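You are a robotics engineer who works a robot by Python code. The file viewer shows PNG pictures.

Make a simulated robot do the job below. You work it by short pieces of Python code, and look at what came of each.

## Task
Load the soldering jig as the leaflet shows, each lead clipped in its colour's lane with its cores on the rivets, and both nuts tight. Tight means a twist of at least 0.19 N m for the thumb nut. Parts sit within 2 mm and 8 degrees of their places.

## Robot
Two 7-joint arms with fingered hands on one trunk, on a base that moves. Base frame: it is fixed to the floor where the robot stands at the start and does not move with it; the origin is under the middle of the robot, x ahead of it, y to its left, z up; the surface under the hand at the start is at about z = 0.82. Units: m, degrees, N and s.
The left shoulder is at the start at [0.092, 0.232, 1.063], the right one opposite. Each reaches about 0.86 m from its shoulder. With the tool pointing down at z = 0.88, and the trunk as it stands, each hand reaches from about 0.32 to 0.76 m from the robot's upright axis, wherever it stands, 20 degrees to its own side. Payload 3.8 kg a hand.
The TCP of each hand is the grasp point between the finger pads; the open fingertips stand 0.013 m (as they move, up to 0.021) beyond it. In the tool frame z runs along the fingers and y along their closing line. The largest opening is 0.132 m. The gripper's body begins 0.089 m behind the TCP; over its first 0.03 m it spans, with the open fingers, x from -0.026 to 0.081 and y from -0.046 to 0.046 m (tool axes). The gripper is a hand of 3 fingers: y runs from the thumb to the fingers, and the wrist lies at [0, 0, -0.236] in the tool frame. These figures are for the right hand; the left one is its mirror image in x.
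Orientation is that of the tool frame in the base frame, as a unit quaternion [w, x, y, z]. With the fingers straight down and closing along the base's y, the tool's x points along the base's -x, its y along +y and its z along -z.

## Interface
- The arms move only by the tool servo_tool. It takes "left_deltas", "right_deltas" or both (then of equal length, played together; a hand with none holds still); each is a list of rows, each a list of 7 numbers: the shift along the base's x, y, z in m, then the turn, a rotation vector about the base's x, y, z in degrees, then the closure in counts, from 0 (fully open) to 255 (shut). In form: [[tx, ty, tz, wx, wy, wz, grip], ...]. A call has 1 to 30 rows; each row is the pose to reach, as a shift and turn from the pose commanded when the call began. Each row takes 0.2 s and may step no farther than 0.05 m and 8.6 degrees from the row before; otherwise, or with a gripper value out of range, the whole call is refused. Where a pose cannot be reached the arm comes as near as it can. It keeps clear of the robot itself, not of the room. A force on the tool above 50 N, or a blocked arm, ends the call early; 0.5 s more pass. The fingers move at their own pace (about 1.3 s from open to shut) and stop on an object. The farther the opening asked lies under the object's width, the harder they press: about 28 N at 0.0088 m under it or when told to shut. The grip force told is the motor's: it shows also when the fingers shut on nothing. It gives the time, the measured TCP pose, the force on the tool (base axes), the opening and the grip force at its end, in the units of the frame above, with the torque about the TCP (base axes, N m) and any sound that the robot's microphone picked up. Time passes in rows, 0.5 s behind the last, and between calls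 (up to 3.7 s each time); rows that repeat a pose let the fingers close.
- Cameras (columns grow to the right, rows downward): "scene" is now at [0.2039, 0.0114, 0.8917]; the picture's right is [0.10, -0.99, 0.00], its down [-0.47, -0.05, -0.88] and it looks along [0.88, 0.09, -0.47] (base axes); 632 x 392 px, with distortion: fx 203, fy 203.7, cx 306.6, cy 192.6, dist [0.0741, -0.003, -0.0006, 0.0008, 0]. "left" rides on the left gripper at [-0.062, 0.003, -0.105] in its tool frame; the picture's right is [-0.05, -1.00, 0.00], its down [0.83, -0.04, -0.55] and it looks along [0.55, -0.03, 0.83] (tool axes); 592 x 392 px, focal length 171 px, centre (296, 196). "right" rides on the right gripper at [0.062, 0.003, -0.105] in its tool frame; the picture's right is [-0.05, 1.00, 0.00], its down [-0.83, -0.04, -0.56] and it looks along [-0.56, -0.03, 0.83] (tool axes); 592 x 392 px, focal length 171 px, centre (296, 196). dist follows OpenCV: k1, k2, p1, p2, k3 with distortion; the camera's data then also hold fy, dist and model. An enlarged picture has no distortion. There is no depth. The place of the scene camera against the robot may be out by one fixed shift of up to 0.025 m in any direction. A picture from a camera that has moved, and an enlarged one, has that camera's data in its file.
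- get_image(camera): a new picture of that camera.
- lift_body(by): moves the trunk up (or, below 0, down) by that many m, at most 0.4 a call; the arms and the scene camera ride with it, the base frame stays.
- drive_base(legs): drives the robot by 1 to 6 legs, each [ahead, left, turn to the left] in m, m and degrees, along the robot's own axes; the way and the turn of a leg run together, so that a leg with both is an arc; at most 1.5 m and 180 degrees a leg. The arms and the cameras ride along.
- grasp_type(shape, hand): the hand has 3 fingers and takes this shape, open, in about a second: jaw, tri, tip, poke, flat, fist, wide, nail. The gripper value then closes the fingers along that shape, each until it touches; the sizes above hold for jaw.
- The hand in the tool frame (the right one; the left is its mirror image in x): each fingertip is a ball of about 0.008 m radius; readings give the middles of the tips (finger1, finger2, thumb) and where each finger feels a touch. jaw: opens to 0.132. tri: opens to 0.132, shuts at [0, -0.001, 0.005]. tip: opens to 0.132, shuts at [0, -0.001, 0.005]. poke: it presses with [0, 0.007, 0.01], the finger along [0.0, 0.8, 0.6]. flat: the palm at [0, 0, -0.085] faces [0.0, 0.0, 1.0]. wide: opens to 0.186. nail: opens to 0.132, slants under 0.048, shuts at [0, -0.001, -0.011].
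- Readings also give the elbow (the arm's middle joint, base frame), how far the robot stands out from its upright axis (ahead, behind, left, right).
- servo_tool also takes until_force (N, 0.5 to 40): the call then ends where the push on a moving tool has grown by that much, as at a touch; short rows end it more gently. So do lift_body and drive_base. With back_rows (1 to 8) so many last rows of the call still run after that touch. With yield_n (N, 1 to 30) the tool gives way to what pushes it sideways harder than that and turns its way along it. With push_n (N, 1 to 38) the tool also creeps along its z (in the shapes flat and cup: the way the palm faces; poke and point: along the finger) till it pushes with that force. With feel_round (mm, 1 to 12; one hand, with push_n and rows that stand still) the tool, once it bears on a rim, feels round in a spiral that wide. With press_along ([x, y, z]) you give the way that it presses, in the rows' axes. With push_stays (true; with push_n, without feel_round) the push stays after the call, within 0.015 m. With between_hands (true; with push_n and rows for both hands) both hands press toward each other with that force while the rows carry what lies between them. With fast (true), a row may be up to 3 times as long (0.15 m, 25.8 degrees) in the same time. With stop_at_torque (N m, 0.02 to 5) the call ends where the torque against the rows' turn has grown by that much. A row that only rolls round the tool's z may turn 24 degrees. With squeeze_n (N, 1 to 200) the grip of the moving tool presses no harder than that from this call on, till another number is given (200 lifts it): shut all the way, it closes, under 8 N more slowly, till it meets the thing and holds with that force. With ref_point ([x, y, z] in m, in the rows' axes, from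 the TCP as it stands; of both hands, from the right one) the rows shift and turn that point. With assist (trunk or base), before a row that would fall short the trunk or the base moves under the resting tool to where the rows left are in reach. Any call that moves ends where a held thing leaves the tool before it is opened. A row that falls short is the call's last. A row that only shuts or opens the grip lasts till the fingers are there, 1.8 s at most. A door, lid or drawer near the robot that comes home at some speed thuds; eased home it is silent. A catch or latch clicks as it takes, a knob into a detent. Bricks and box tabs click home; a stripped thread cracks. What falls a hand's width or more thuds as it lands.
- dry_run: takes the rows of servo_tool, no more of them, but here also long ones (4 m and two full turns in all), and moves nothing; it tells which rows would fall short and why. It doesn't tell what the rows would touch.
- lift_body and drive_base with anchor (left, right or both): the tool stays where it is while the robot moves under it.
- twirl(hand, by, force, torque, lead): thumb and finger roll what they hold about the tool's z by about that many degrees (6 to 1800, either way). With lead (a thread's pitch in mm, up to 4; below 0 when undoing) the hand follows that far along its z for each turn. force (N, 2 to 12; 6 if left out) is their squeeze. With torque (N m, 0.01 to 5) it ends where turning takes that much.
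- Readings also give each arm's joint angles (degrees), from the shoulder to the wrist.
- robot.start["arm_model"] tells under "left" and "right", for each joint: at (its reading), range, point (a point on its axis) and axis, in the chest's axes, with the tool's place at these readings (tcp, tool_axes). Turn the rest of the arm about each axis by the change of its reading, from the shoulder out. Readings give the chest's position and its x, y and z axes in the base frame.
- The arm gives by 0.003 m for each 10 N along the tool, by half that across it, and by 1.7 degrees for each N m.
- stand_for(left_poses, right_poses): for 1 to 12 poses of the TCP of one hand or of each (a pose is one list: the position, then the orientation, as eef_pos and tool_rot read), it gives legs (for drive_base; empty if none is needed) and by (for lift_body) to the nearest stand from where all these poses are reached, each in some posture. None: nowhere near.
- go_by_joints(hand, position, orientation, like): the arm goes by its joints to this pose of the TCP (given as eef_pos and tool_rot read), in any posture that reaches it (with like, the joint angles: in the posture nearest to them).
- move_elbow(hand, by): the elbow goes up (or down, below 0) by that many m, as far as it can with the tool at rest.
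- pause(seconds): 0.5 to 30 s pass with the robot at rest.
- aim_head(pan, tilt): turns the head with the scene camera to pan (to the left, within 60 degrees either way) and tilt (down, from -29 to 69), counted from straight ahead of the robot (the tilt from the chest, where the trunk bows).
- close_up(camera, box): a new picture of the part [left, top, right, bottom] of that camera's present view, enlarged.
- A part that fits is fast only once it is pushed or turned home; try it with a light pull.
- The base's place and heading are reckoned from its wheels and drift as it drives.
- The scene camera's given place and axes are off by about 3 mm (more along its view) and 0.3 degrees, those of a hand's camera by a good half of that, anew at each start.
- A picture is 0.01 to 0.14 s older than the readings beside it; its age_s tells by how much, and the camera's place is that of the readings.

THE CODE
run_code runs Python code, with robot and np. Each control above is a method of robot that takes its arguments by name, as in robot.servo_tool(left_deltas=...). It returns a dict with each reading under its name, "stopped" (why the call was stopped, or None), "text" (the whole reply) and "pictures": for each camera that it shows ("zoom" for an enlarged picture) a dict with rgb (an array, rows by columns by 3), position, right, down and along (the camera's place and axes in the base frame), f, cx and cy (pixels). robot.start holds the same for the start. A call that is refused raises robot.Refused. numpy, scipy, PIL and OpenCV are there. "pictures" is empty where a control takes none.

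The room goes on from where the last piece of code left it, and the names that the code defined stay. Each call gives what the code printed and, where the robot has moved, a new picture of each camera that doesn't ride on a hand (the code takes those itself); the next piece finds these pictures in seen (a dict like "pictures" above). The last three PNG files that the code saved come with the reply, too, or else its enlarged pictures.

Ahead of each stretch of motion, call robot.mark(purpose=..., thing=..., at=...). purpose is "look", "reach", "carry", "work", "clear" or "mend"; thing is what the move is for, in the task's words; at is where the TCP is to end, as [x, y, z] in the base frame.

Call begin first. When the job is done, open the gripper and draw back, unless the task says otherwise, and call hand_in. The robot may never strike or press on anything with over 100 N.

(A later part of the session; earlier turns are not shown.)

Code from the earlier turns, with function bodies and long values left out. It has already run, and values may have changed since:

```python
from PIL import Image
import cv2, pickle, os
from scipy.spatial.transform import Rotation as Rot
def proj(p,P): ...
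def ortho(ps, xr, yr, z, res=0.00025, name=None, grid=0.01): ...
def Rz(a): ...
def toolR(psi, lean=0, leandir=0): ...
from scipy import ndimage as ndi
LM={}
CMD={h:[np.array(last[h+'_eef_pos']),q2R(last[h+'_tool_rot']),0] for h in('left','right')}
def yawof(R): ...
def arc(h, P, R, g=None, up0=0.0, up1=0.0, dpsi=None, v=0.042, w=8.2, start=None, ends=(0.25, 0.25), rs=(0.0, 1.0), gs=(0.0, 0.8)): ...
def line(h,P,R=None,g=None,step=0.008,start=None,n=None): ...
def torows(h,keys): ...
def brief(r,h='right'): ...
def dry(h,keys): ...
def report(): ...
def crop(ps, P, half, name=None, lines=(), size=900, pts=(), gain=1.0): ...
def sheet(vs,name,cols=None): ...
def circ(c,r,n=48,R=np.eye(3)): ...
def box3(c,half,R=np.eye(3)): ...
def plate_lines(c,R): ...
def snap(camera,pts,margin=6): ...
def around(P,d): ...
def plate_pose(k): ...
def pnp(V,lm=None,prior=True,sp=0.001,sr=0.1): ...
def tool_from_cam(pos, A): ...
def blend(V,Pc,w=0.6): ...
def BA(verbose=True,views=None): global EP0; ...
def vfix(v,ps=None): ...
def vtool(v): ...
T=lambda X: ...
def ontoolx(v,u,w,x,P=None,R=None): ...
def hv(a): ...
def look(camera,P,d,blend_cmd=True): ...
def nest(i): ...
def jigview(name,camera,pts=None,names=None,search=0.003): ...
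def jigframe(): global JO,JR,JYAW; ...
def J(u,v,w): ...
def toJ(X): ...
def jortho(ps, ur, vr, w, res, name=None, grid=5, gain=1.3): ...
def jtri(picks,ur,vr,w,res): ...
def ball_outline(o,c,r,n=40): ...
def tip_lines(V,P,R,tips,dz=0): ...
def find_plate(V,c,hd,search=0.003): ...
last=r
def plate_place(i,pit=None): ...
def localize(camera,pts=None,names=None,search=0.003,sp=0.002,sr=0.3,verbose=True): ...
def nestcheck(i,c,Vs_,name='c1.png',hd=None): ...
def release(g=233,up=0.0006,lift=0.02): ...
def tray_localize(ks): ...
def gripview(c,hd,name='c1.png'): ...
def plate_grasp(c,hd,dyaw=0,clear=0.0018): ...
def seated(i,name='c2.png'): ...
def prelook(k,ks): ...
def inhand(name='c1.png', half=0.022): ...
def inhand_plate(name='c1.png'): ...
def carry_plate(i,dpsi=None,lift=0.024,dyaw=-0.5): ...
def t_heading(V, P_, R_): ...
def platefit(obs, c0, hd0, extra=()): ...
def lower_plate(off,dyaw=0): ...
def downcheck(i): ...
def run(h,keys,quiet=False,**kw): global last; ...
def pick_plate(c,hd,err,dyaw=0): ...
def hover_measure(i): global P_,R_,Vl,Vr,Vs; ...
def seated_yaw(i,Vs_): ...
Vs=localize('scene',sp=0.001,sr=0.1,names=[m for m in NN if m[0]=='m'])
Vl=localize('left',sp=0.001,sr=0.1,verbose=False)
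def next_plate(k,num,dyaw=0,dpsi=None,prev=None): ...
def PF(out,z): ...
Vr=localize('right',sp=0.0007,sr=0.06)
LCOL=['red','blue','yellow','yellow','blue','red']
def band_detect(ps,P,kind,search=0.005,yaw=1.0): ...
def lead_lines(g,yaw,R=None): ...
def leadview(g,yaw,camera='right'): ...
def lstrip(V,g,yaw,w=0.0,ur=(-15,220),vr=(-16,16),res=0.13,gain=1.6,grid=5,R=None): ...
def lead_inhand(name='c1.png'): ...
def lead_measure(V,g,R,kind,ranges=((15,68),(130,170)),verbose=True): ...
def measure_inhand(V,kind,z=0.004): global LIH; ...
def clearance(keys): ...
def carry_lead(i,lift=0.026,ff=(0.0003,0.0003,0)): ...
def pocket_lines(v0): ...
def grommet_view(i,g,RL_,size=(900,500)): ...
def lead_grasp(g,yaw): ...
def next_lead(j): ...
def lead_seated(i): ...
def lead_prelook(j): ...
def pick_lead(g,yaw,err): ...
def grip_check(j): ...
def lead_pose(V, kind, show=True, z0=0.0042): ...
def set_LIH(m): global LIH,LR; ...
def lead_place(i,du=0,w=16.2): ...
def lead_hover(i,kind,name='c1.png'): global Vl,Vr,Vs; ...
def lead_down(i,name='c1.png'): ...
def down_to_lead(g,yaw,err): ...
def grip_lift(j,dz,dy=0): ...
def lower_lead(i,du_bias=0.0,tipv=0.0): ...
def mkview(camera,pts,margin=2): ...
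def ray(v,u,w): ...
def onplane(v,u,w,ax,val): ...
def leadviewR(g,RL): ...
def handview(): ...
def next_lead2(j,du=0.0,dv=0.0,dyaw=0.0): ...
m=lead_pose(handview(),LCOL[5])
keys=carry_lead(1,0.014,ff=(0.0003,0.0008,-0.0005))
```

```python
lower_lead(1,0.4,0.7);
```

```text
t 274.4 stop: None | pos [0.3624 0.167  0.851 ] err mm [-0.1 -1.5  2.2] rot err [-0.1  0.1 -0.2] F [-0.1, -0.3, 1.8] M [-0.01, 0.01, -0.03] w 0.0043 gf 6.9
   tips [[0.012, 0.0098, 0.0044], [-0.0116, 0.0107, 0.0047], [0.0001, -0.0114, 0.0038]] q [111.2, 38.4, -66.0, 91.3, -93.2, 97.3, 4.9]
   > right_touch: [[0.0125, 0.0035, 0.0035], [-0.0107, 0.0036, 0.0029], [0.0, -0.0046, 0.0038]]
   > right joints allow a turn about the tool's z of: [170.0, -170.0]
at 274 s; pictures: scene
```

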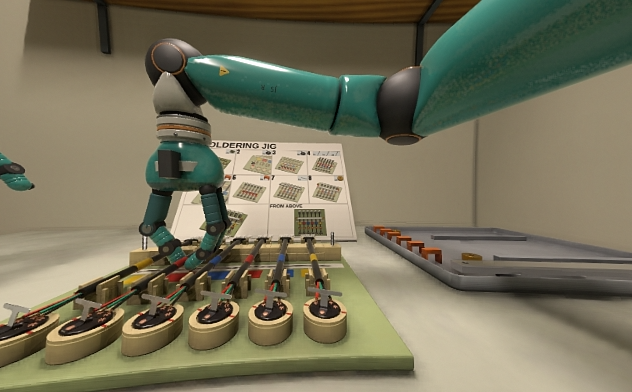

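```python
lead_down(1)
```

```text
grommet [216.5  62.1  15.9] at clip block [55.3 63.  16.7] lane 63
at 274 s; pictures: c1.png
```

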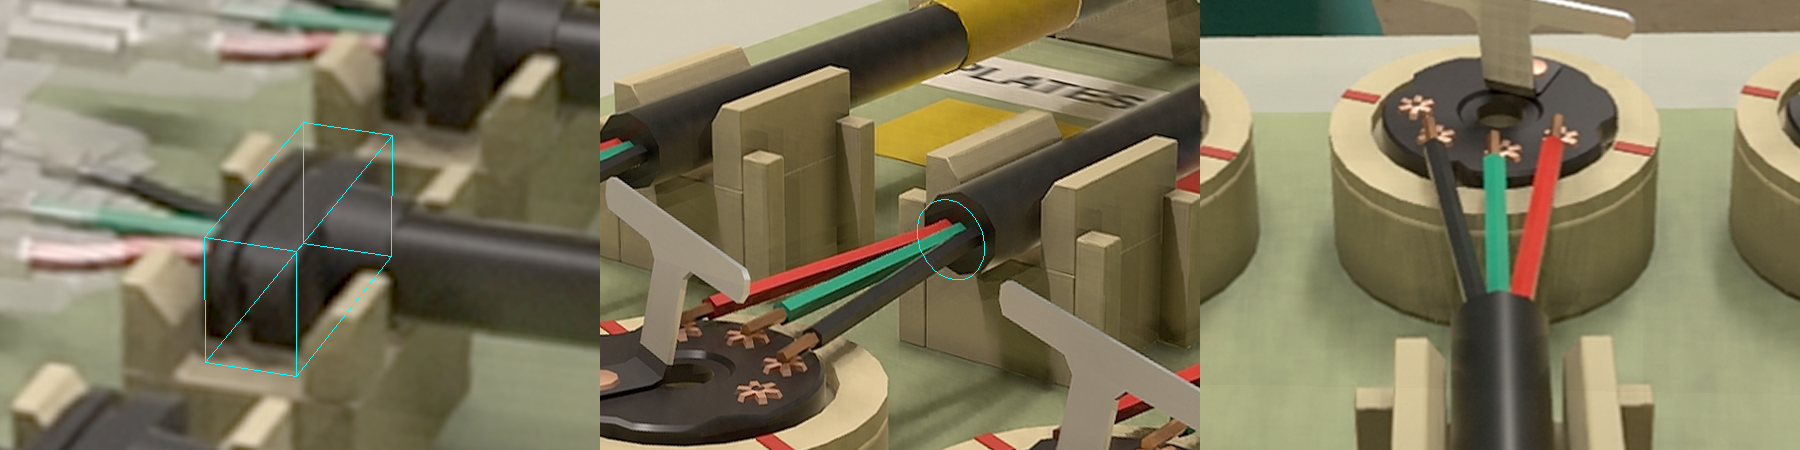

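```python
VSl=localize('scene',sp=0.002,sr=0.3)
VC=mkview('scene',[np.array([x,y,zz]) for x in (0.39,0.64) for y in (-0.29,-0.16) for zz in (0.82,0.85)]); VC['d']=VSl['d']
print(VC['pos'])
crop(vfix(VC),[0.47,-0.205,0.834],0.062,'c1.png',size=(1700,700),gain=1.4)
ims=[]
for n in ('R0','R1','R2','R3','R4'):
    o=ortho(vfix(n),(0.39,0.65),(-0.28,-0.16),0.841,0.00035,name='tmp.png'); ims.append(Image.open('tmp.png').copy()); print(n,np.round(vfix(n)[0]['position'],3))
S=Image.new('RGB',(sum(i.size[0] for i in ims),ims[0].size[1])); x=0
for i in ims: S.paste(i,(x,0)); x+=i.size[0]
S.save('c2.png')
import os; os.remove('tmp.png')
```

```text
scene 8 of 8 med 0.03 [-0.27 -0.05 -0.14] [ 0.01  0.08 -0.05]
[0.0805 0.0263 0.9559]
R0 [ 0.27  -0.285  1.233]
R1 [ 0.229 -0.175  1.233]
R2 [ 0.543 -0.304  1.052]
R3 [ 0.543 -0.29   0.973]
R4 [0.278 0.261 0.974]
at 274 s; pictures: c1.png, c2.png
```

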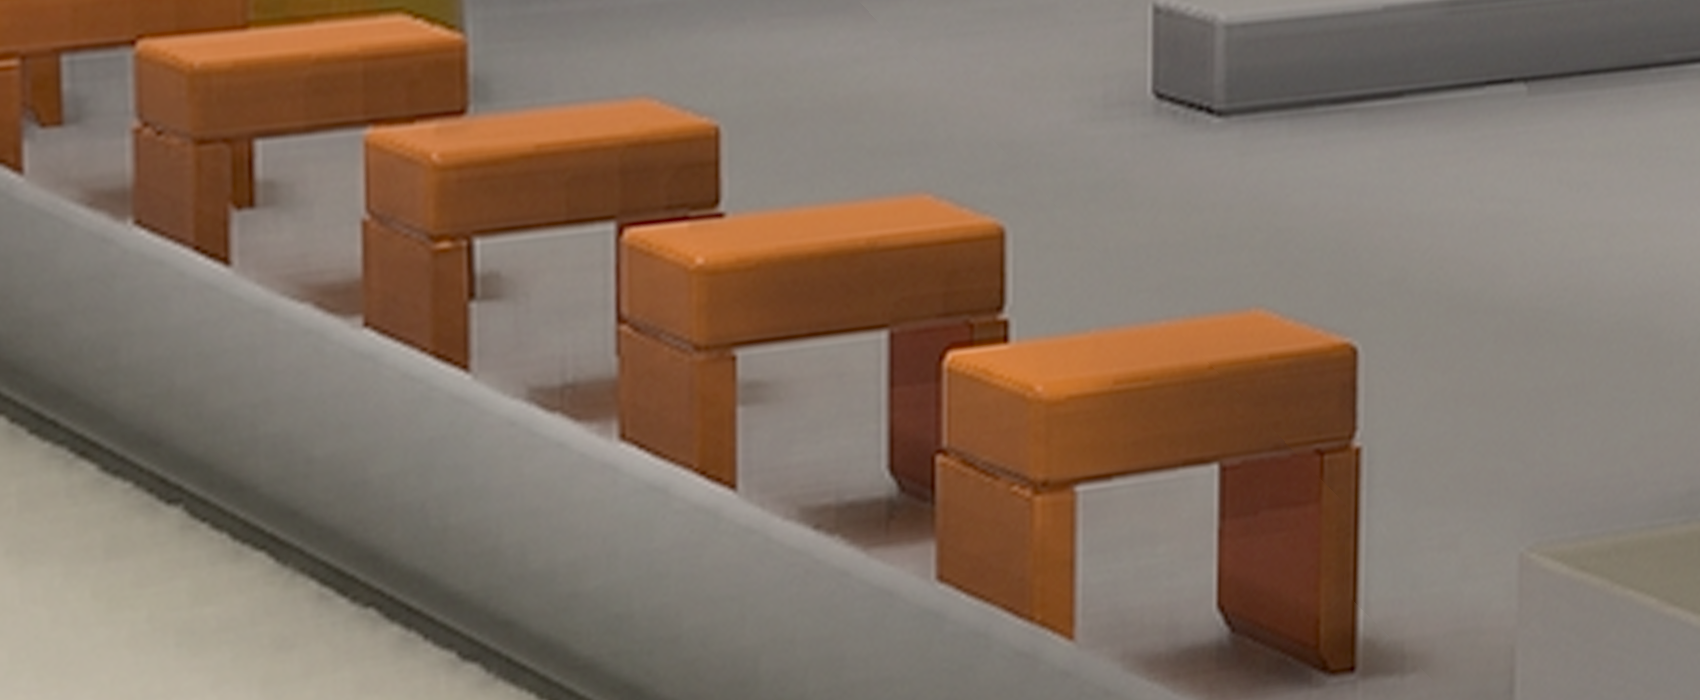

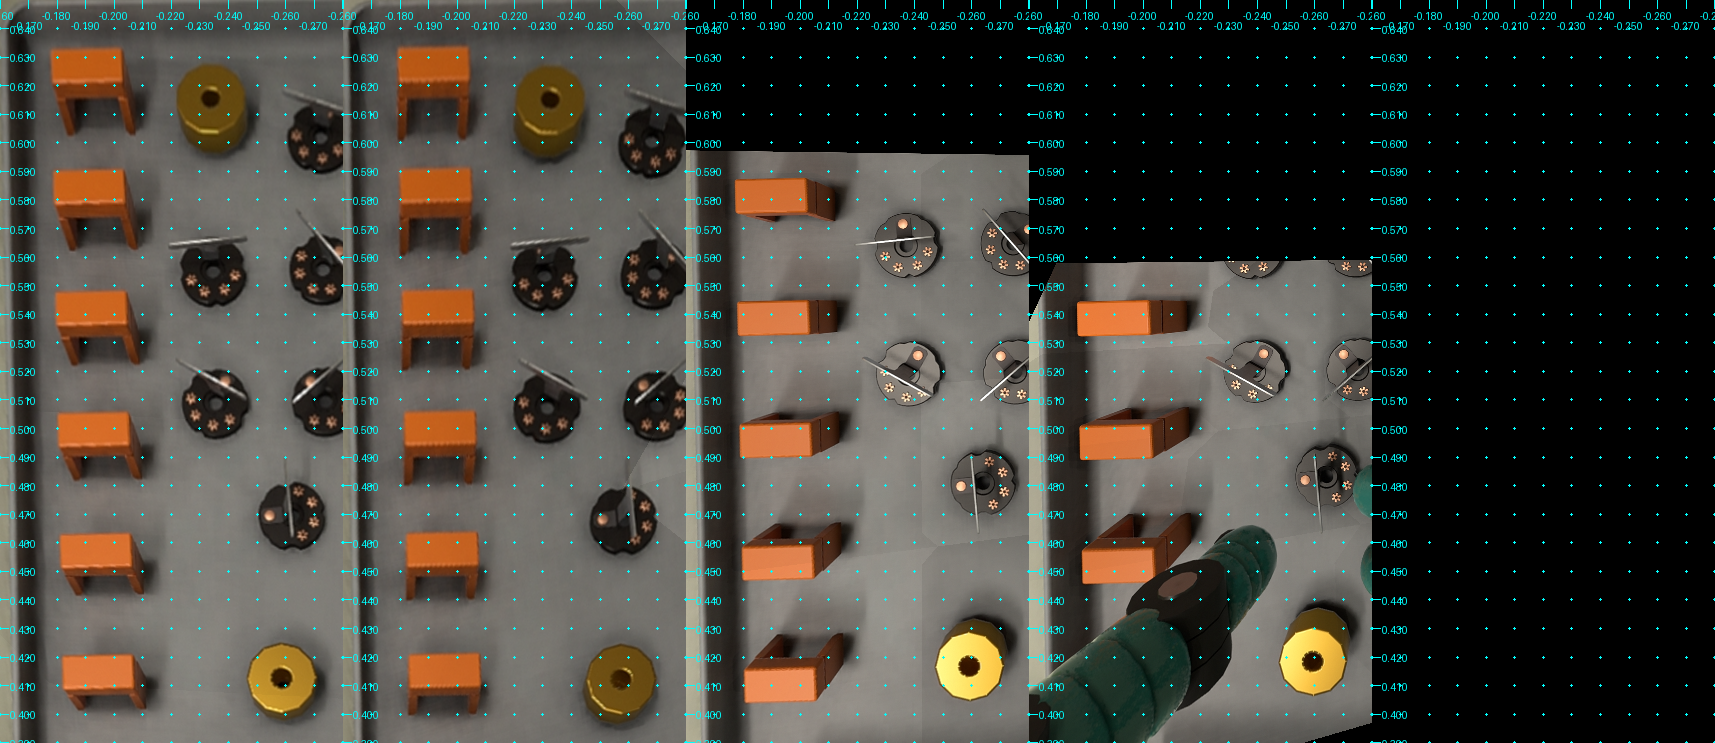

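```python
from scipy.optimize import least_squares, minimize
def orange(rgb):
    a=np.asarray(rgb,float); return np.clip(((a[...,0]-a[...,2])/(a[...,0]+a[...,2]+10)-0.12)/0.3,0,1)
def clip_boxes(C,R,W=0.025,D=0.012,T=0.006,L=0.015,t=0.003):
    # C: middle of the top face; R: x = depth, y = width, z = up
    B=[(np.array([0,0,-T/2]),[D/2,W/2,T/2])]+[(np.array([0,s*(W-t)/2,-T-L/2]),[D/2,t/2,L/2]) for s in(-1,1)]
    sg=np.array([[a,b,c] for a in(-1,1) for b in(-1,1) for c in(-1,1)])
    return [C+(c+sg*h)@R.T for c,h in B]
def sil(v,boxes,ss=3):
    H,W=v['rgb'].shape[:2]; m=np.zeros((H*ss,W*ss),np.uint8)
    for b in boxes:
        uv=(proj(v,b)*ss-0.5)*16; cv2.fillConvexPoly(m,cv2.convexHull(uv.astype(np.int32)),255,cv2.LINE_8,4)
    return cv2.resize(m,(W,H),interpolation=cv2.INTER_AREA)/255.
guess=[(0.413,-0.1935),(0.455,-0.1925),(0.497,-0.192),(0.539,-0.191),(0.581,-0.1905),(0.623,-0.190)]
def views_for(k,names):
    return [crop(vfix(n),[*guess[k],0.836],0.021,size=210) for n in names]
vs=views_for(0,('R0','R1','R2'))+views_for(2,('R0','R1','R2','R3'))+views_for(3,('R0','R1','R2','R3')); ks=[0]*3+[1]*4+[2]*4
M=[cv2.GaussianBlur(orange(v['rgb']),(0,0),1.0) for v in vs]
def res(x):
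    z,W,D,T,L,t=x[:6]; out=[]
    for v,m,k in zip(vs,M,ks):
        c=x[6+3*k:9+3*k]; out.append((cv2.GaussianBlur(sil(v,clip_boxes(np.array([c[0],c[1],z])*1e-3,Rz(c[2]),W*1e-3,D*1e-3,T*1e-3,L*1e-3,t*1e-3)),(0,0),1.5)-m).ravel())
    return np.concatenate(out)
def gn(res,x,h,it=12,lam=1e-3):
    x=np.array(x,float); h=np.broadcast_to(h,x.shape)
    for _ in range(it):
        r=res(x); Jm=np.stack([(res(x+np.eye(len(x))[i]*h[i])-res(x-np.eye(len(x))[i]*h[i]))/(2*h[i]) for i in range(len(x))],1)
        A=Jm.T@Jm; d=-np.linalg.solve(A+lam*np.diag(np.diag(A))+1e-9*np.eye(len(x)),Jm.T@r); x=x+d
        if np.abs(d/h).max()<0.05: break
    return x,np.sqrt((res(x)**2).mean())
x0=[845,25,12,6,15,3]+[q for k in(0,2,3) for q in(guess[k][0]*1e3,guess[k][1]*1e3,1.0)]
x,e=gn(res,x0,0.15); print(np.round(x,2),e)
v=crop(vfix(VC),[0.47,-0.205,0.834],0.062,size=(1700,700),gain=1.4)
for nm,(u,w) in dict(tr=(1357,343),pr=(1357,443),br=(1355,668),tl=(1040,383),pl=(1040,484),il=(1076,487),ir=(1322,450),ch=(1320,650),cb=(1331,670)).items(): print(nm,np.round(onplane(v,u,w,0,(x[6]-x[2]/2)*1e-3)*1e3,1))
```

```text
[ 846.2    24.73   11.48    7.16   15.06    3.23  413.32 -195.33    1.25
  497.05 -193.89    1.53  538.96 -193.1     1.35] 0.06764084628761846
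tr [ 407.6 -207.2  846.8]
pr [ 407.6 -207.4  840.1]
br [ 407.6 -207.6  825. ]
tl [ 407.6 -183.5  846.9]
pl [ 407.6 -183.5  840.4]
il [ 407.6 -186.2  839.8]
ir [ 407.6 -204.7  840. ]
ch [ 407.6 -204.8  826.6]
cb [ 407.6 -205.7  825.2]
at 274 s; pictures: none, as the robot has not moved
```

```python
CLIP=[np.array([0.4133+0.04188*k,-0.1953+0.00074*k,0.8463]) for k in range(6)]; CYAW=1.3
CD=dict(W=0.0246,D=0.0116,T=0.007,L=0.015,t=0.0031)
def clip_grasp(C,yaw): return C+[0,0,-0.0028+0.0044],toolR(90+yaw)
Pc,Rc,_=CMD['right']; P1=Pc+JR@np.array([0,0.0007,0.0005])
keys=[(P1,Rc,255),(P1,Rc,224)]; keys+=line('right',P1+[0,0,0.022],start=keys[-1],n=2)
robot.mark(purpose="clear", thing="red lead", at=keys[-1][0].tolist())
run('right',keys,quiet=True)
Pg,Rg=clip_grasp(CLIP[0],CYAW)
robot.mark(purpose="reach", thing="clip", at=Pg.tolist())
keys=arc('right',Pg+[0,0,0.03],Rg,g=214,up0=0.05,up1=0.05,ends=(0.5,0.5),w=8.4); keys+=line('right',Pg+[0,0,0.022],start=keys[-1],n=1); print(len(keys), min(k[0][2] for k in keys[2:-3]))
run('right',keys);
```

```text
14 0.8988666548884953
t 279.3 stop: None | pos [ 0.4151 -0.1965  0.8693] err mm [ 1.8 -1.2 -0.6] rot err [ 0.  -0.2  0.1] F [0.2, -0.4, -0.2] M [0.01, 0.02, 0.02] w 0.0198 gf 0.1
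   tips [[0.0121, 0.0181, 0.0039], [-0.0117, 0.0176, 0.0056], [-0.0003, -0.0186, 0.0044]] q [91.0, 101.9, -59.9, 117.6, -78.7, 84.7, 59.2]
   > right joints allow a turn about the tool's z of: [110.0, -230.0]
at 279 s; pictures: scene
```

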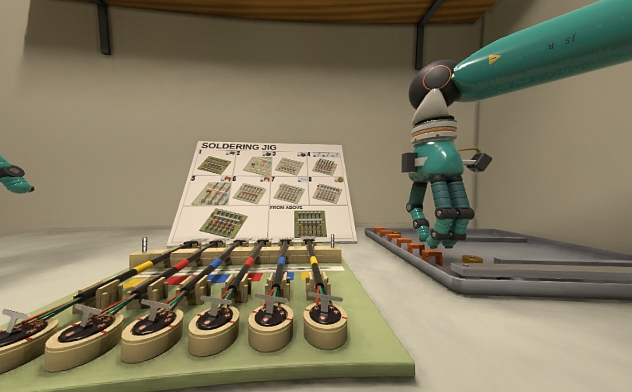

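```python
def orange(rgb):
    a=np.asarray(rgb,float)+3; r,g,b=a[...,0],a[...,1],a[...,2]
    return np.clip((0.84-g/r)/0.24,0,1)*np.clip(((g-b)/r-0.05)/0.08,0,1)
def fingerish(rgb):
    a=cv2.GaussianBlur(np.asarray(rgb,np.float32),(0,0),1)+3; r,g,b=a[...,0],a[...,1],a[...,2]
    return ((g>1.08*r)&(b>0.86*g-6))
def clip_lines(C,R):
    L=[]
    for b in clip_boxes(C,R,**CD): L.append(b[[0,1,3,2,0,4,5,1,5,7,3,7,6,2,6,4]])
    return L
def clip_fit(Vs,C,R,free=(0,1,5),prior=(3,3,3,5,5,5),dark=False,half=0.02,size=240):
    vs=[crop(vfix(V),C-R[:,2]*0.011,half,size=size) for V in Vs]; M=[];Wt=[]
    for v in vs:
        o=orange(v['rgb']); occ=fingerish(v['rgb'])|(v['rgb'].sum(2)==0)
        if dark: occ|=(v['rgb'].max(2)<95)&(o<0.3)
        occ=ndi.binary_dilation(ndi.binary_opening(occ,iterations=1),iterations=5)
        near=cv2.dilate(sil(v,clip_boxes(C,R,**CD)),np.ones((31,31)))>0
        M.append(cv2.GaussianBlur(o,(0,0),1.0)); Wt.append(~occ&near)
    def pose(x):
        y=np.zeros(6); y[list(free)]=x; return C+R@y[:3]*1e-3,R@Rot.from_rotvec(y[3:],degrees=True).as_matrix()
    def res(x):
        b=clip_boxes(*pose(x),**CD)
        return np.concatenate([(cv2.GaussianBlur(sil(v,b),(0,0),1.5)-m)[w] for v,m,w in zip(vs,M,Wt)]+[x/np.array(prior)[list(free)]*2])
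    x,e=gn(res,np.zeros(len(free)),np.array([0.12,0.12,0.12,0.5,0.5,0.5])[list(free)],it=20)
    print('fit',dict(zip([['x','y','z','rx','ry','rz'][i] for i in free],np.round(x,2).tolist())),'rms %.3f'%e)
    return pose(x)
def clip_prelook(k,extra=()):
    V=look('right',CLIP[k]-[0,0,0.01],0.03); P_,R_=vtool(V); err=P_-CMD['right'][0]; ye=yawof(R_)-yawof(CMD['right'][1]); print('tool-cmd',np.round(err*1e3,2),round(ye,2))
    C,R=clip_fit([V],CLIP[k],Rz(CYAW)); yaw=np.degrees(np.arctan2(R[1,0],R[0,0])); print(C,yaw)
    Vs2=look('scene',C,0.03); L=clip_lines(C,R)
    sheet([crop(vfix(V),C-[0,0,0.005],0.03,lines=L,size=(600,500),gain=1.3),crop(vfix(Vs2),C+[0,0,0.003],0.03,lines=L+tip_lines(Vs2,P_,R_,last['right_fingertips']),size=(600,500),gain=1.3)]+list(extra),'c1.png')
    return C-[err[0],err[1],0],yaw-ye,err
Cg,yg,err=clip_prelook(0,lead_seated(1)[1:])
```

```text
tool-cmd [ 0.94 -0.42  0.35] -0.15
fit {'x': 0.22, 'y': 0.37, 'rz': -0.28} rms 0.036
[ 0.41351404 -0.19492045  0.8463    ] 1.0212946722897607
at 279 s; pictures: c1.png
```

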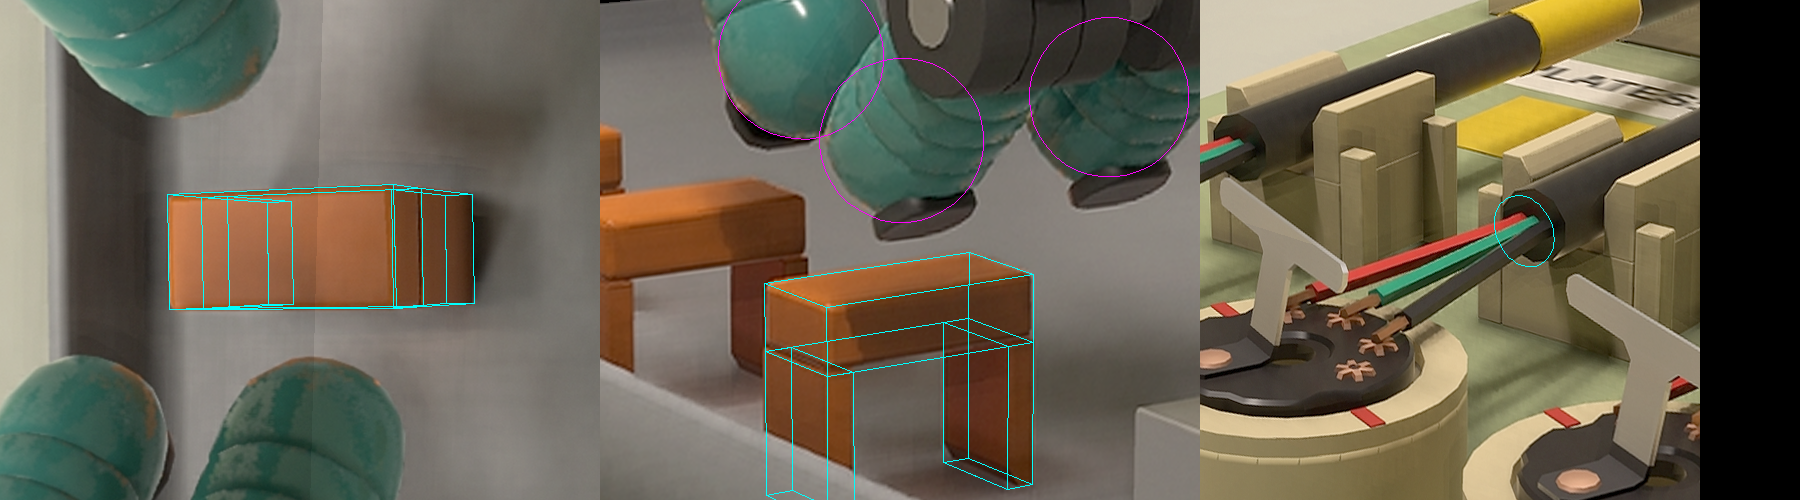

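```python
def take_clip(Cg,yg,err,lane):
    Pg,Rg=clip_grasp(Cg,yg); Pg=Pg-[0,0,err[2]]-Rg[:,1]*(-0.0002)
    keys=line('right',Pg+[0,0,0.009],Rg,n=1); keys+=line('right',Pg,Rg,start=keys[-1],n=2); keys+=[(Pg,Rg,255)]*2
    run('right',keys,squeeze_n=7)
    robot.mark(purpose="carry", thing="clip to its lane", at=J(55.25,105-42*lane,34).tolist())
    return run('right',line('right',Pg+[0,0,0.012],n=2))
take_clip(Cg,yg,err,0);
```

```text
t 281.5 stop: None | pos [ 0.4129 -0.1947  0.8491] err mm [ 0.5 -0.2  1.5] rot err [ 0.  -0.2  0.2] F [0.8, -0.9, 0.0] M [0.0, -0.01, 0.0] w 0.0082 gf 6.6
   tips [[0.0116, 0.0126, 0.0048], [-0.0118, 0.0111, 0.005], [0.0006, -0.0129, 0.0042]] q [88.7, 101.1, -61.0, 118.3, -80.9, 81.8, 59.9]
   > left_mean force: [0.13, 0.05, -0.42]
   > right_mean force: [-0.04, -0.17, 0.04]
   > right_touch: [[0.012, 0.0063, 0.0049], [-0.0115, 0.0052, 0.0047], [0.0, -0.0068, 0.0042]]
   > right joints allow a turn about the tool's z of: [110.0, -230.0]
t 282.3 stop: None | pos [ 0.4127 -0.194   0.8603] err mm [0.3 0.5 0.7] rot err [ 0.  -0.2  0.2] F [-0.6, 0.2, -0.4] M [0.01, 0.01, 0.02] w 0.0082 gf 6.6
   tips [[0.0116, 0.0126, 0.0048], [-0.0118, 0.0111, 0.005], [0.0006, -0.0129, 0.0042]] q [89.6, 101.5, -60.0, 118.3, -79.8, 83.4, 59.8]
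   > right_touch: [[0.0125, 0.006, 0.0053], [-0.0115, 0.006, 0.005], [0.0001, -0.0055, 0.0037]]
   > right joints allow a turn about the tool's z of: [110.0, -230.0]
at 282 s; pictures: scene
```

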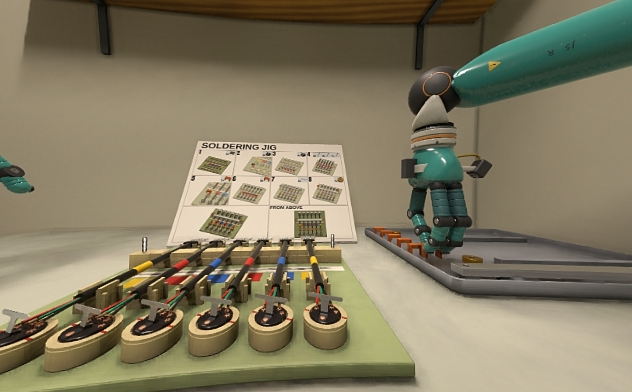

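```python
CIH=(np.array([0,-0.0002,0.0016]),toolR(90).T@np.eye(3))
def clip_inhand(show=True):
    global CIH
    Pc,Rc,_=CMD['right']; V=look('right',Pc-[0,0,0.012],0.03); P_,R_=vtool(V)
    C0=P_+R_@np.array([0,-0.0002,0.0016]); R0_=R_@toolR(90).T
    C,R=clip_fit([V],C0,R0_,free=(0,1,2,3,4,5),prior=(2,2,1,3,4,4))
    CIH=((C-P_)@R_,R_.T@R); print('in hand mm',np.round(CIH[0]*1e3,2))
    if show:
        Vs2=look('scene',C,0.03); L=clip_lines(C,R)
        sheet([crop(vfix(V),C-[0,0,0.005],0.025,lines=L,size=(800,600),gain=1.3),crop(vfix(Vs2),C-[0,0,0.008],0.03,lines=L,size=(800,600),gain=1.3)],'c1.png')
clip_inhand()
```

```text
fit {'x': 0.01, 'y': -0.74, 'z': 0.43, 'rx': 0.46, 'ry': -2.46, 'rz': -1.76} rms 0.078
in hand mm [ 0.74 -0.21  1.17]
at 282 s; pictures: c1.png
```

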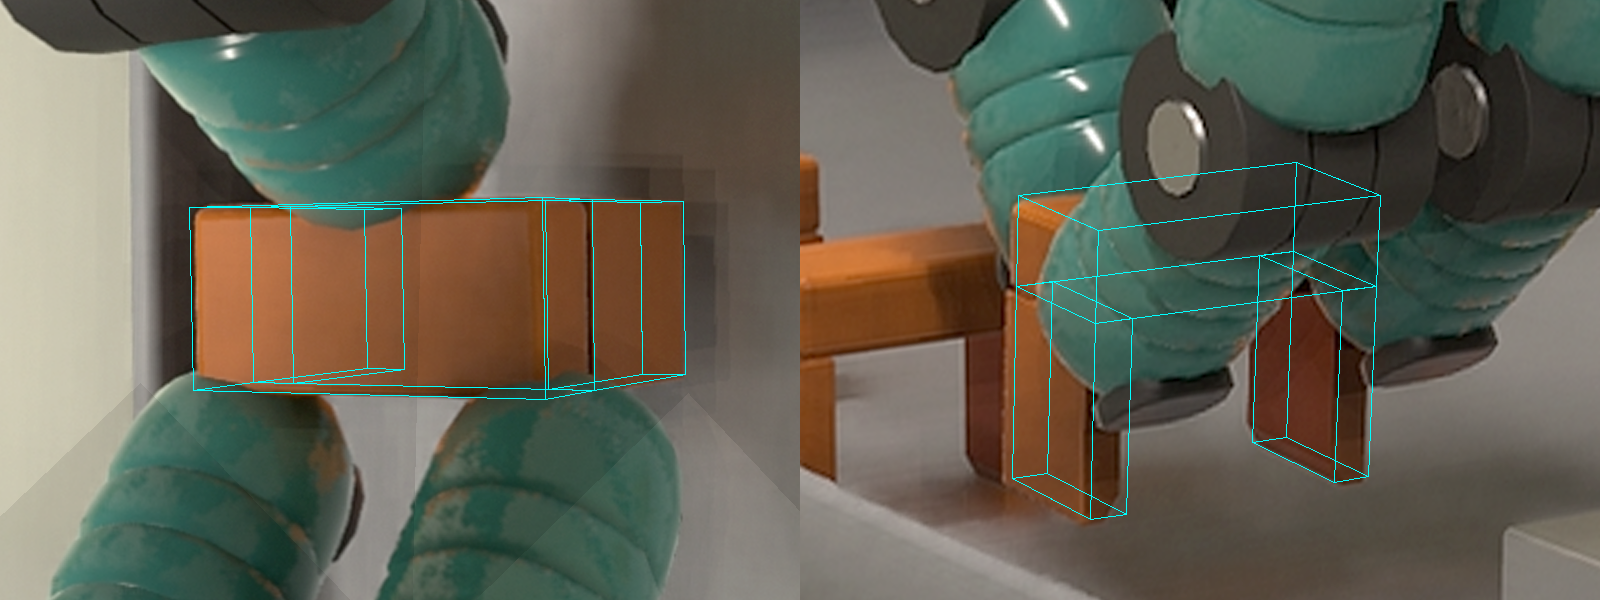

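```python
def clip_place(i,wtop,du=0,dv=0):
    R=JR@CIH[1].T; return J(55.25+du,105-42*i+dv,wtop)-R@CIH[0],R
def carry_clip(i,ff=(0,0.0006,-0.0005)):
    Pp,Rp=clip_place(i,46.5); Pp=Pp+ff
    keys=arc('right',Pp+[0,0,0.007],Rp,up0=0.065,up1=0.03,v=0.04,ends=(0.3,0.35)); keys+=line('right',Pp,start=keys[-1],n=1)
    print(len(keys),[ (round(k[0][1],2),round(k[0][2],3)) for k in keys]); return keys
keys=carry_clip(0); dry('right',keys); run('right',keys);
```

```text
15 [(np.float64(-0.19), np.float64(0.87)), (np.float64(-0.17), np.float64(0.882)), (np.float64(-0.14), np.float64(0.894)), (np.float64(-0.1), np.float64(0.9)), (np.float64(-0.07), np.float64(0.904)), (np.float64(-0.03), np.float64(0.907)), (np.float64(0.0), np.float64(0.908)), (np.float64(0.04), np.float64(0.909)), (np.float64(0.07), np.float64(0.908)), (np.float64(0.11), np.float64(0.907)), (np.float64(0.14), np.float64(0.904)), (np.float64(0.18), np.float64(0.899)), (np.float64(0.2), np.float64(0.894)), (np.float64(0.21), np.float64(0.886)), (np.float64(0.21), np.float64(0.879))]
every row is in reach
t 285.7 stop: None | pos [0.2927 0.2088 0.8811] err mm [ 0.5 -0.6  1.7] rot err [ 0.2 -0.  -0.1] F [0.1, -0.8, 0.4] M [-0.02, 0.02, -0.05] w 0.0082 gf 6.5
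   tips [[0.0115, 0.0121, 0.0045], [-0.0118, 0.0111, 0.005], [0.0006, -0.0129, 0.0042]] q [119.5, 32.2, -69.9, 90.7, -83.7, 95.2, 102.1]
   > right_touch: [[0.0125, 0.0064, 0.0048], [-0.0106, 0.0061, 0.0057], [-0.0004, -0.0064, 0.0038]]
   > right joints allow a turn about the tool's z of: [70.0, -270.0]
at 286 s; pictures: scene
```

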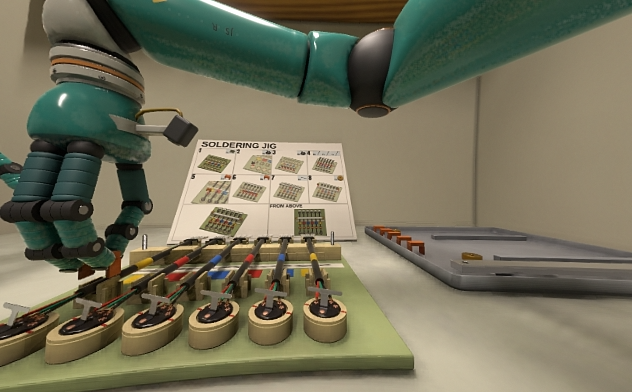

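```python
def block_lines(i):
    v0=105-42*i; L=[]
    for s in(-1,1):
        L.append((box3(J(55.25,v0+7*s,16.3),[0.00915,0.002,0.0045],JR),(255,255,0)))
        for u in (47.4,63.1): L.append((box3(J(u,v0+10.7*s,11.7),[0.0013,0.0017,0.004],JR),(255,255,0)))
    return L
def jigpose(C,R): return np.round(toJ(C),2),np.round(toJ(C-R[:,2]*0.022),2),np.round(Rot.from_matrix(JR.T@R).as_rotvec(degrees=True),2)
def clip_hover(i,name='c1.png',useR=True,lines=True):
    global Vr,Vs,Vl,CW
    v0=105-42*i; X=J(55.25,v0,25)
    try: Vr=localize('right',pts=[J(u,v,w) for u in (-20,125) for v in (max(v0-50,-125),125) for w in (0,50)],sp=0.0007,sr=0.05)
    except Exception as e: print('no right fix',e); Vr=look('right',X,0.035)
    Vs=localize('scene',sp=0.002,sr=0.3); Vs['ps']=look('scene',X,0.035)['ps']; Vl=localize('left',sp=0.001,sr=0.1); Vl['ps']=look('left',X,0.035)['ps']
    P_,R_=vtool(Vr); print('tool-cmd',np.round((P_-CMD['right'][0])*1e3,2))
    C,R=P_+R_@CIH[0],R_@CIH[1]; print('by the hand',*jigpose(C,R))
    C,R=clip_fit([Vr,Vs,Vl] if useR else [Vs,Vl],C,R,free=(0,1,2,3,4,5),prior=(2,2,2,3,3,3),dark=True); print('fitted     ',*jigpose(C,R)); CW=(C,R)
    L=(clip_lines(C,R)+block_lines(i)) if lines else []
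    sheet([crop(vfix(V),J(55.25,v0,(toJ(C)[2]+6)/2),0.026,lines=L,size=(600,640),gain=1.3) for V in (Vr,Vs,Vl)],name)
clip_hover(0)
```

```text
right 2 of 2 med 0.09 [ 0.72 -0.65 -0.87] [ 0.01  0.02 -0.  ]
scene 8 of 8 med 0.04 [-0.31 -0.02 -0.12] [ 0.    0.08 -0.05]
left 5 of 5 med 0.23 [-0.9   0.31  0.24] [-0.01  0.16  0.1 ]
tool-cmd [-1.01 -1.61  0.95]
by the hand [ 54.2 104.   46.9] [ 54.2 104.   24.9] [ 0.03 -0.   -0.06]
fit {'x': 0.09, 'y': -0.08, 'z': -0.88, 'rx': 2.89, 'ry': -2.1, 'rz': 0.93} rms 0.102
fitted      [ 54.3 103.9  46.1] [ 55.1 105.1  24.1] [ 2.92 -2.11  0.87]
at 286 s; pictures: c1.png
```

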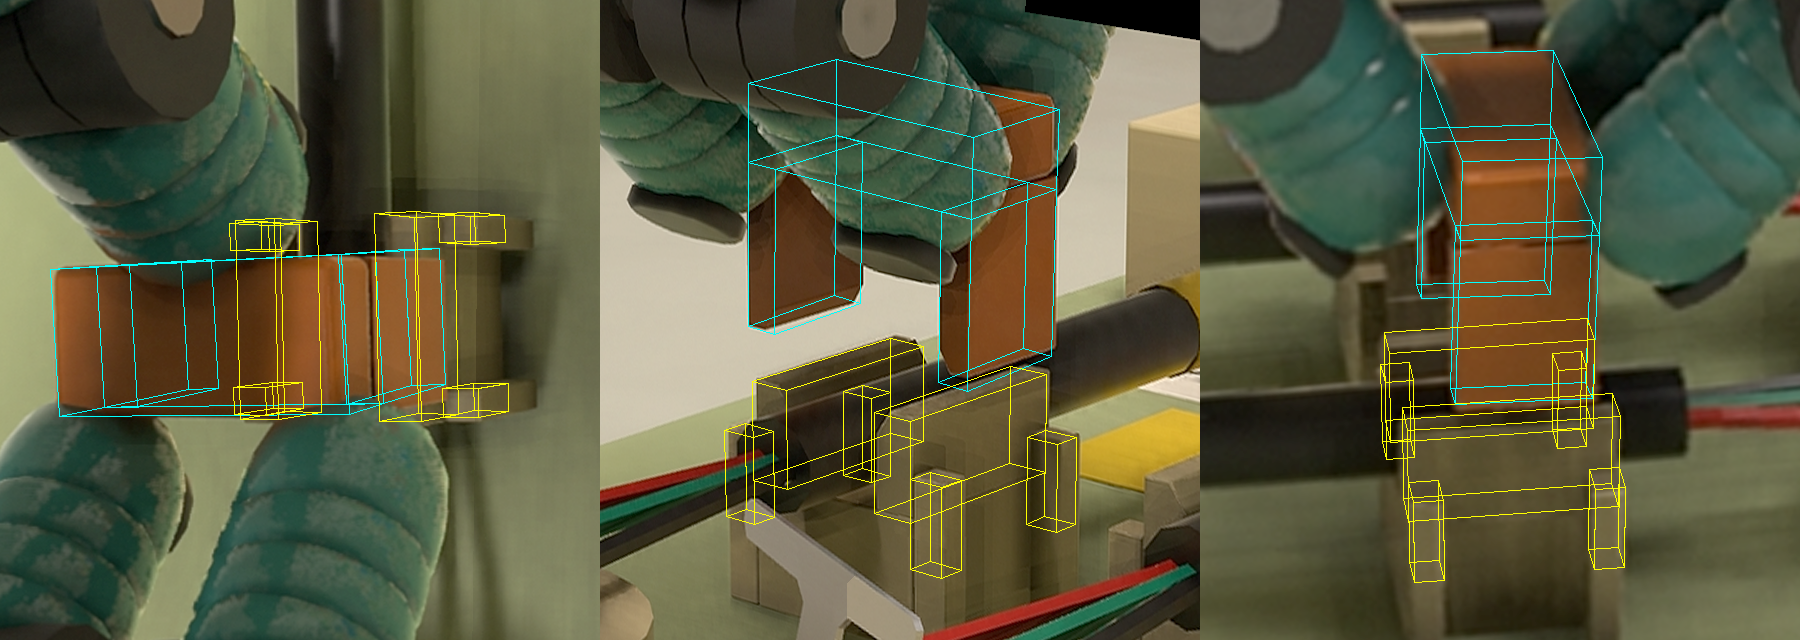

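```python
old=CIH; clip_inhand(False); print(np.round(Rot.from_matrix(old[1].T@CIH[1]).as_rotvec(degrees=True),2))
P_,R_=vtool(Vr); C,R=P_+R_@CIH[0],R_@CIH[1]; print(*jigpose(C,R))
a=[crop(vfix(V),J(55.25,105,26),0.026,size=(600,600),gain=1.3) for V in (Vr,Vs,Vl)]
b=[crop(vfix(V),J(55.25,105,26),0.026,lines=clip_lines(C,R),size=(600,600),gain=1.3) for V in (Vr,Vs,Vl)]
sheet(a+b,'c1.png',3)
print(list(Vr['obs']),list(Vl['obs'])); print({k:np.round(toJ(v),1).tolist() for k,v in LM.items()})
```

```text
fit {'x': 0.21, 'y': -0.62, 'z': -0.62, 'rx': 1.72, 'ry': -0.65, 'rz': 0.63} rms 0.097
in hand mm [ 0.62 -0.41  2.22]
[1.28 1.84 2.35]
[ 54.4 104.1  45.9] [ 53.6 104.6  23.9] [1.31 1.83 2.3 ]
['m0b', 'm1a'] ['p0', 'm0a', 'm1a', 'm4a', 'm5a']
{'p0': [105.3, 104.8, 0.0], 'm0a': [5.5, 118.8, 14.1], 'm0b': [-5.5, 90.9, 14.0], 'p1': [105.3, 62.8, 0.0], 'm1a': [5.5, 76.8, 14.0], 'm1b': [-5.5, 48.9, 14.0], 'p2': [105.3, 20.9, 0.0], 'm2a': [5.5, 34.9, 14.0], 'm2b': [-5.5, 7.0, 14.0], 'p3': [105.2, -21.0, -0.0], 'm3a': [5.5, -7.0, 13.9], 'm3b': [-5.5, -34.9, 13.9], 'p4': [105.2, -63.0, -0.0], 'm4a': [5.5, -49.0, 13.9], 'm4b': [-5.6, -76.8, 13.9], 'p5': [105.3, -104.9, -0.0], 'm5a': [5.5, -90.9, 13.8], 'm5b': [-5.5, -118.7, 13.7], 'rA0': [235.4, -371.6, -4.6], 'rA1': [231.3, -376.5, -4.5], 'rA2': [224.0, -377.0, -4.5], 'rA3': [219.4, -372.7, -4.7], 'rB0': [262.0, -347.5, -4.7], 'rB1': [260.2, -341.4, -4.5], 'rB2': [263.9, -335.1, -4.6], 'rB3': [270.0, -333.7, -4.7], 'rC0': [270.9, -390.4, -4.6], 'rC1': [264.6, -390.0, -4.5], 'rC2': [260.0, -384.4, -4.5], 'rC3': [260.8, -378.1, -4.6], 'rD0': [314.1, -350.8, -4.6], 'rD1': [309.2, -346.8, -4.6], 'rD2': [308.6, -339.6, -4.6], 'rD3': [312.8, -334.9, -4.6], 'rE0': [308.1, -385.2, -4.6], 'rE1': [308.5, -378.9, -4.6], 'rE2': [314.2, -374.2,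 -4.6], 'rE3': [320.4, -375.0, -4.6], 'rF0': [358.5, -389.3, -4.6], 'rF1': [355.7, -383.6, -4.6], 'rF2': [358.3, -376.8, -4.6], 'rF3': [364.0, -374.4, -4.6]}
at 286 s; pictures: c1.png
```

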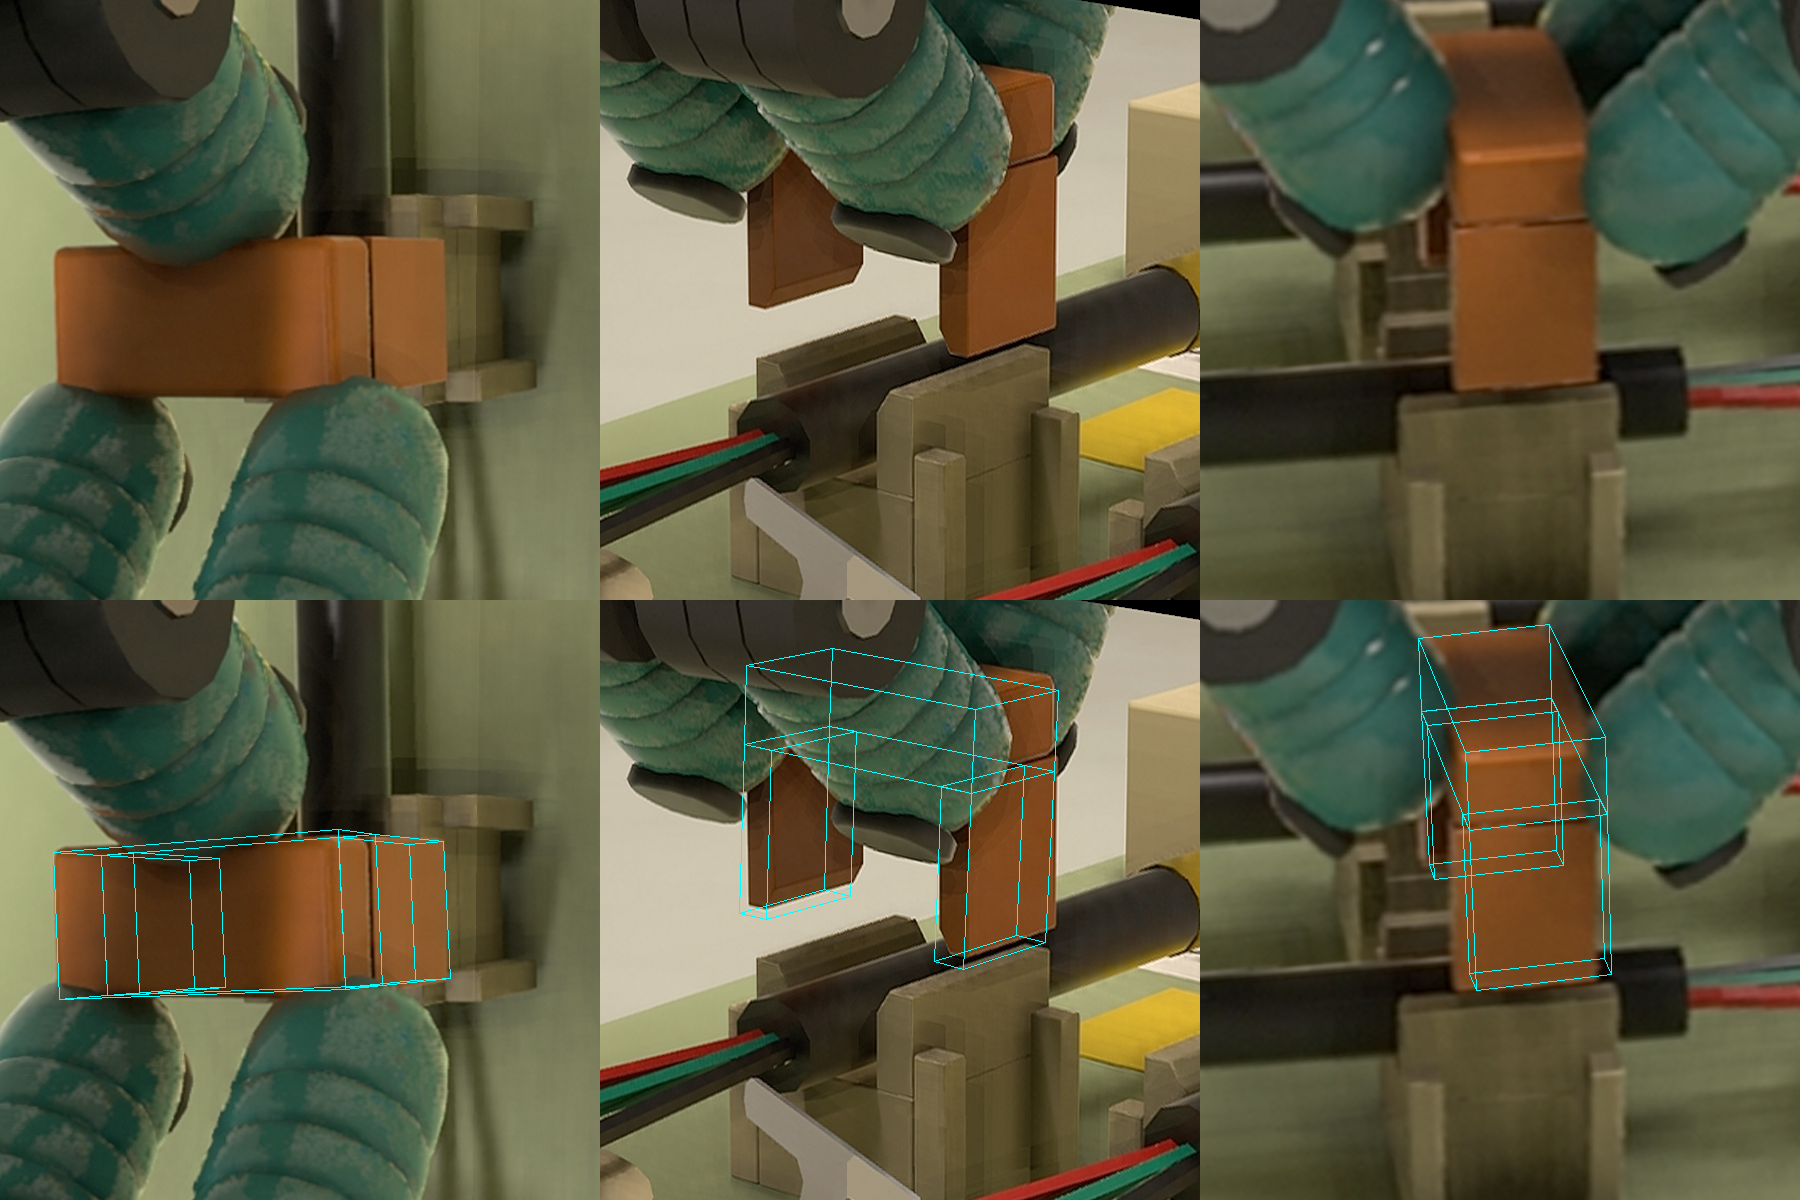

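```python
CIH=old
def orange(rgb):
    a=np.asarray(rgb,float)+3; r,g,b=a[...,0],a[...,1],a[...,2]
    return np.clip((0.735-g/r)/0.08,0,1)*np.clip(((g-b)/r-0.08)/0.06,0,1)
C,R=P_+R_@CIH[0],R_@CIH[1]; print(*jigpose(C,R))
C2,R2=clip_fit([Vr,Vs],C,R,free=(0,1,2,3,4,5),prior=(1,1,1,1,1,1),dark=True); print(*jigpose(C2,R2))
b=[crop(vfix(V),J(55.25,105,30),0.026,lines=clip_lines(C,R),size=(600,500),gain=1.3) for V in (Vr,Vs,Vl)]
b+=[crop(vfix(V),J(55.25,105,30),0.026,lines=clip_lines(C2,R2),size=(600,500),gain=1.3) for V in (Vr,Vs,Vl)]
for V in (Vr,Vs,Vl):
    v=crop(vfix(V),J(55.25,105,30),0.026,size=(600,500)); v['im']=Image.fromarray((orange(v['rgb'])*255).astype('uint8')).convert('RGB'); b.append(v)
sheet(b,'c1.png',3)
```

```text
[ 54.2 104.   46.9] [ 54.2 104.   24.9] [ 0.03 -0.   -0.06]
fit {'x': 0.04, 'y': -0.63, 'z': -0.01, 'rx': 2.2, 'ry': 0.41, 'rz': 0.73} rms 0.058
[ 54.3 103.4  46.9] [ 54.1 104.2  25. ] [2.23 0.4  0.67]
at 286 s; pictures: c1.png
```

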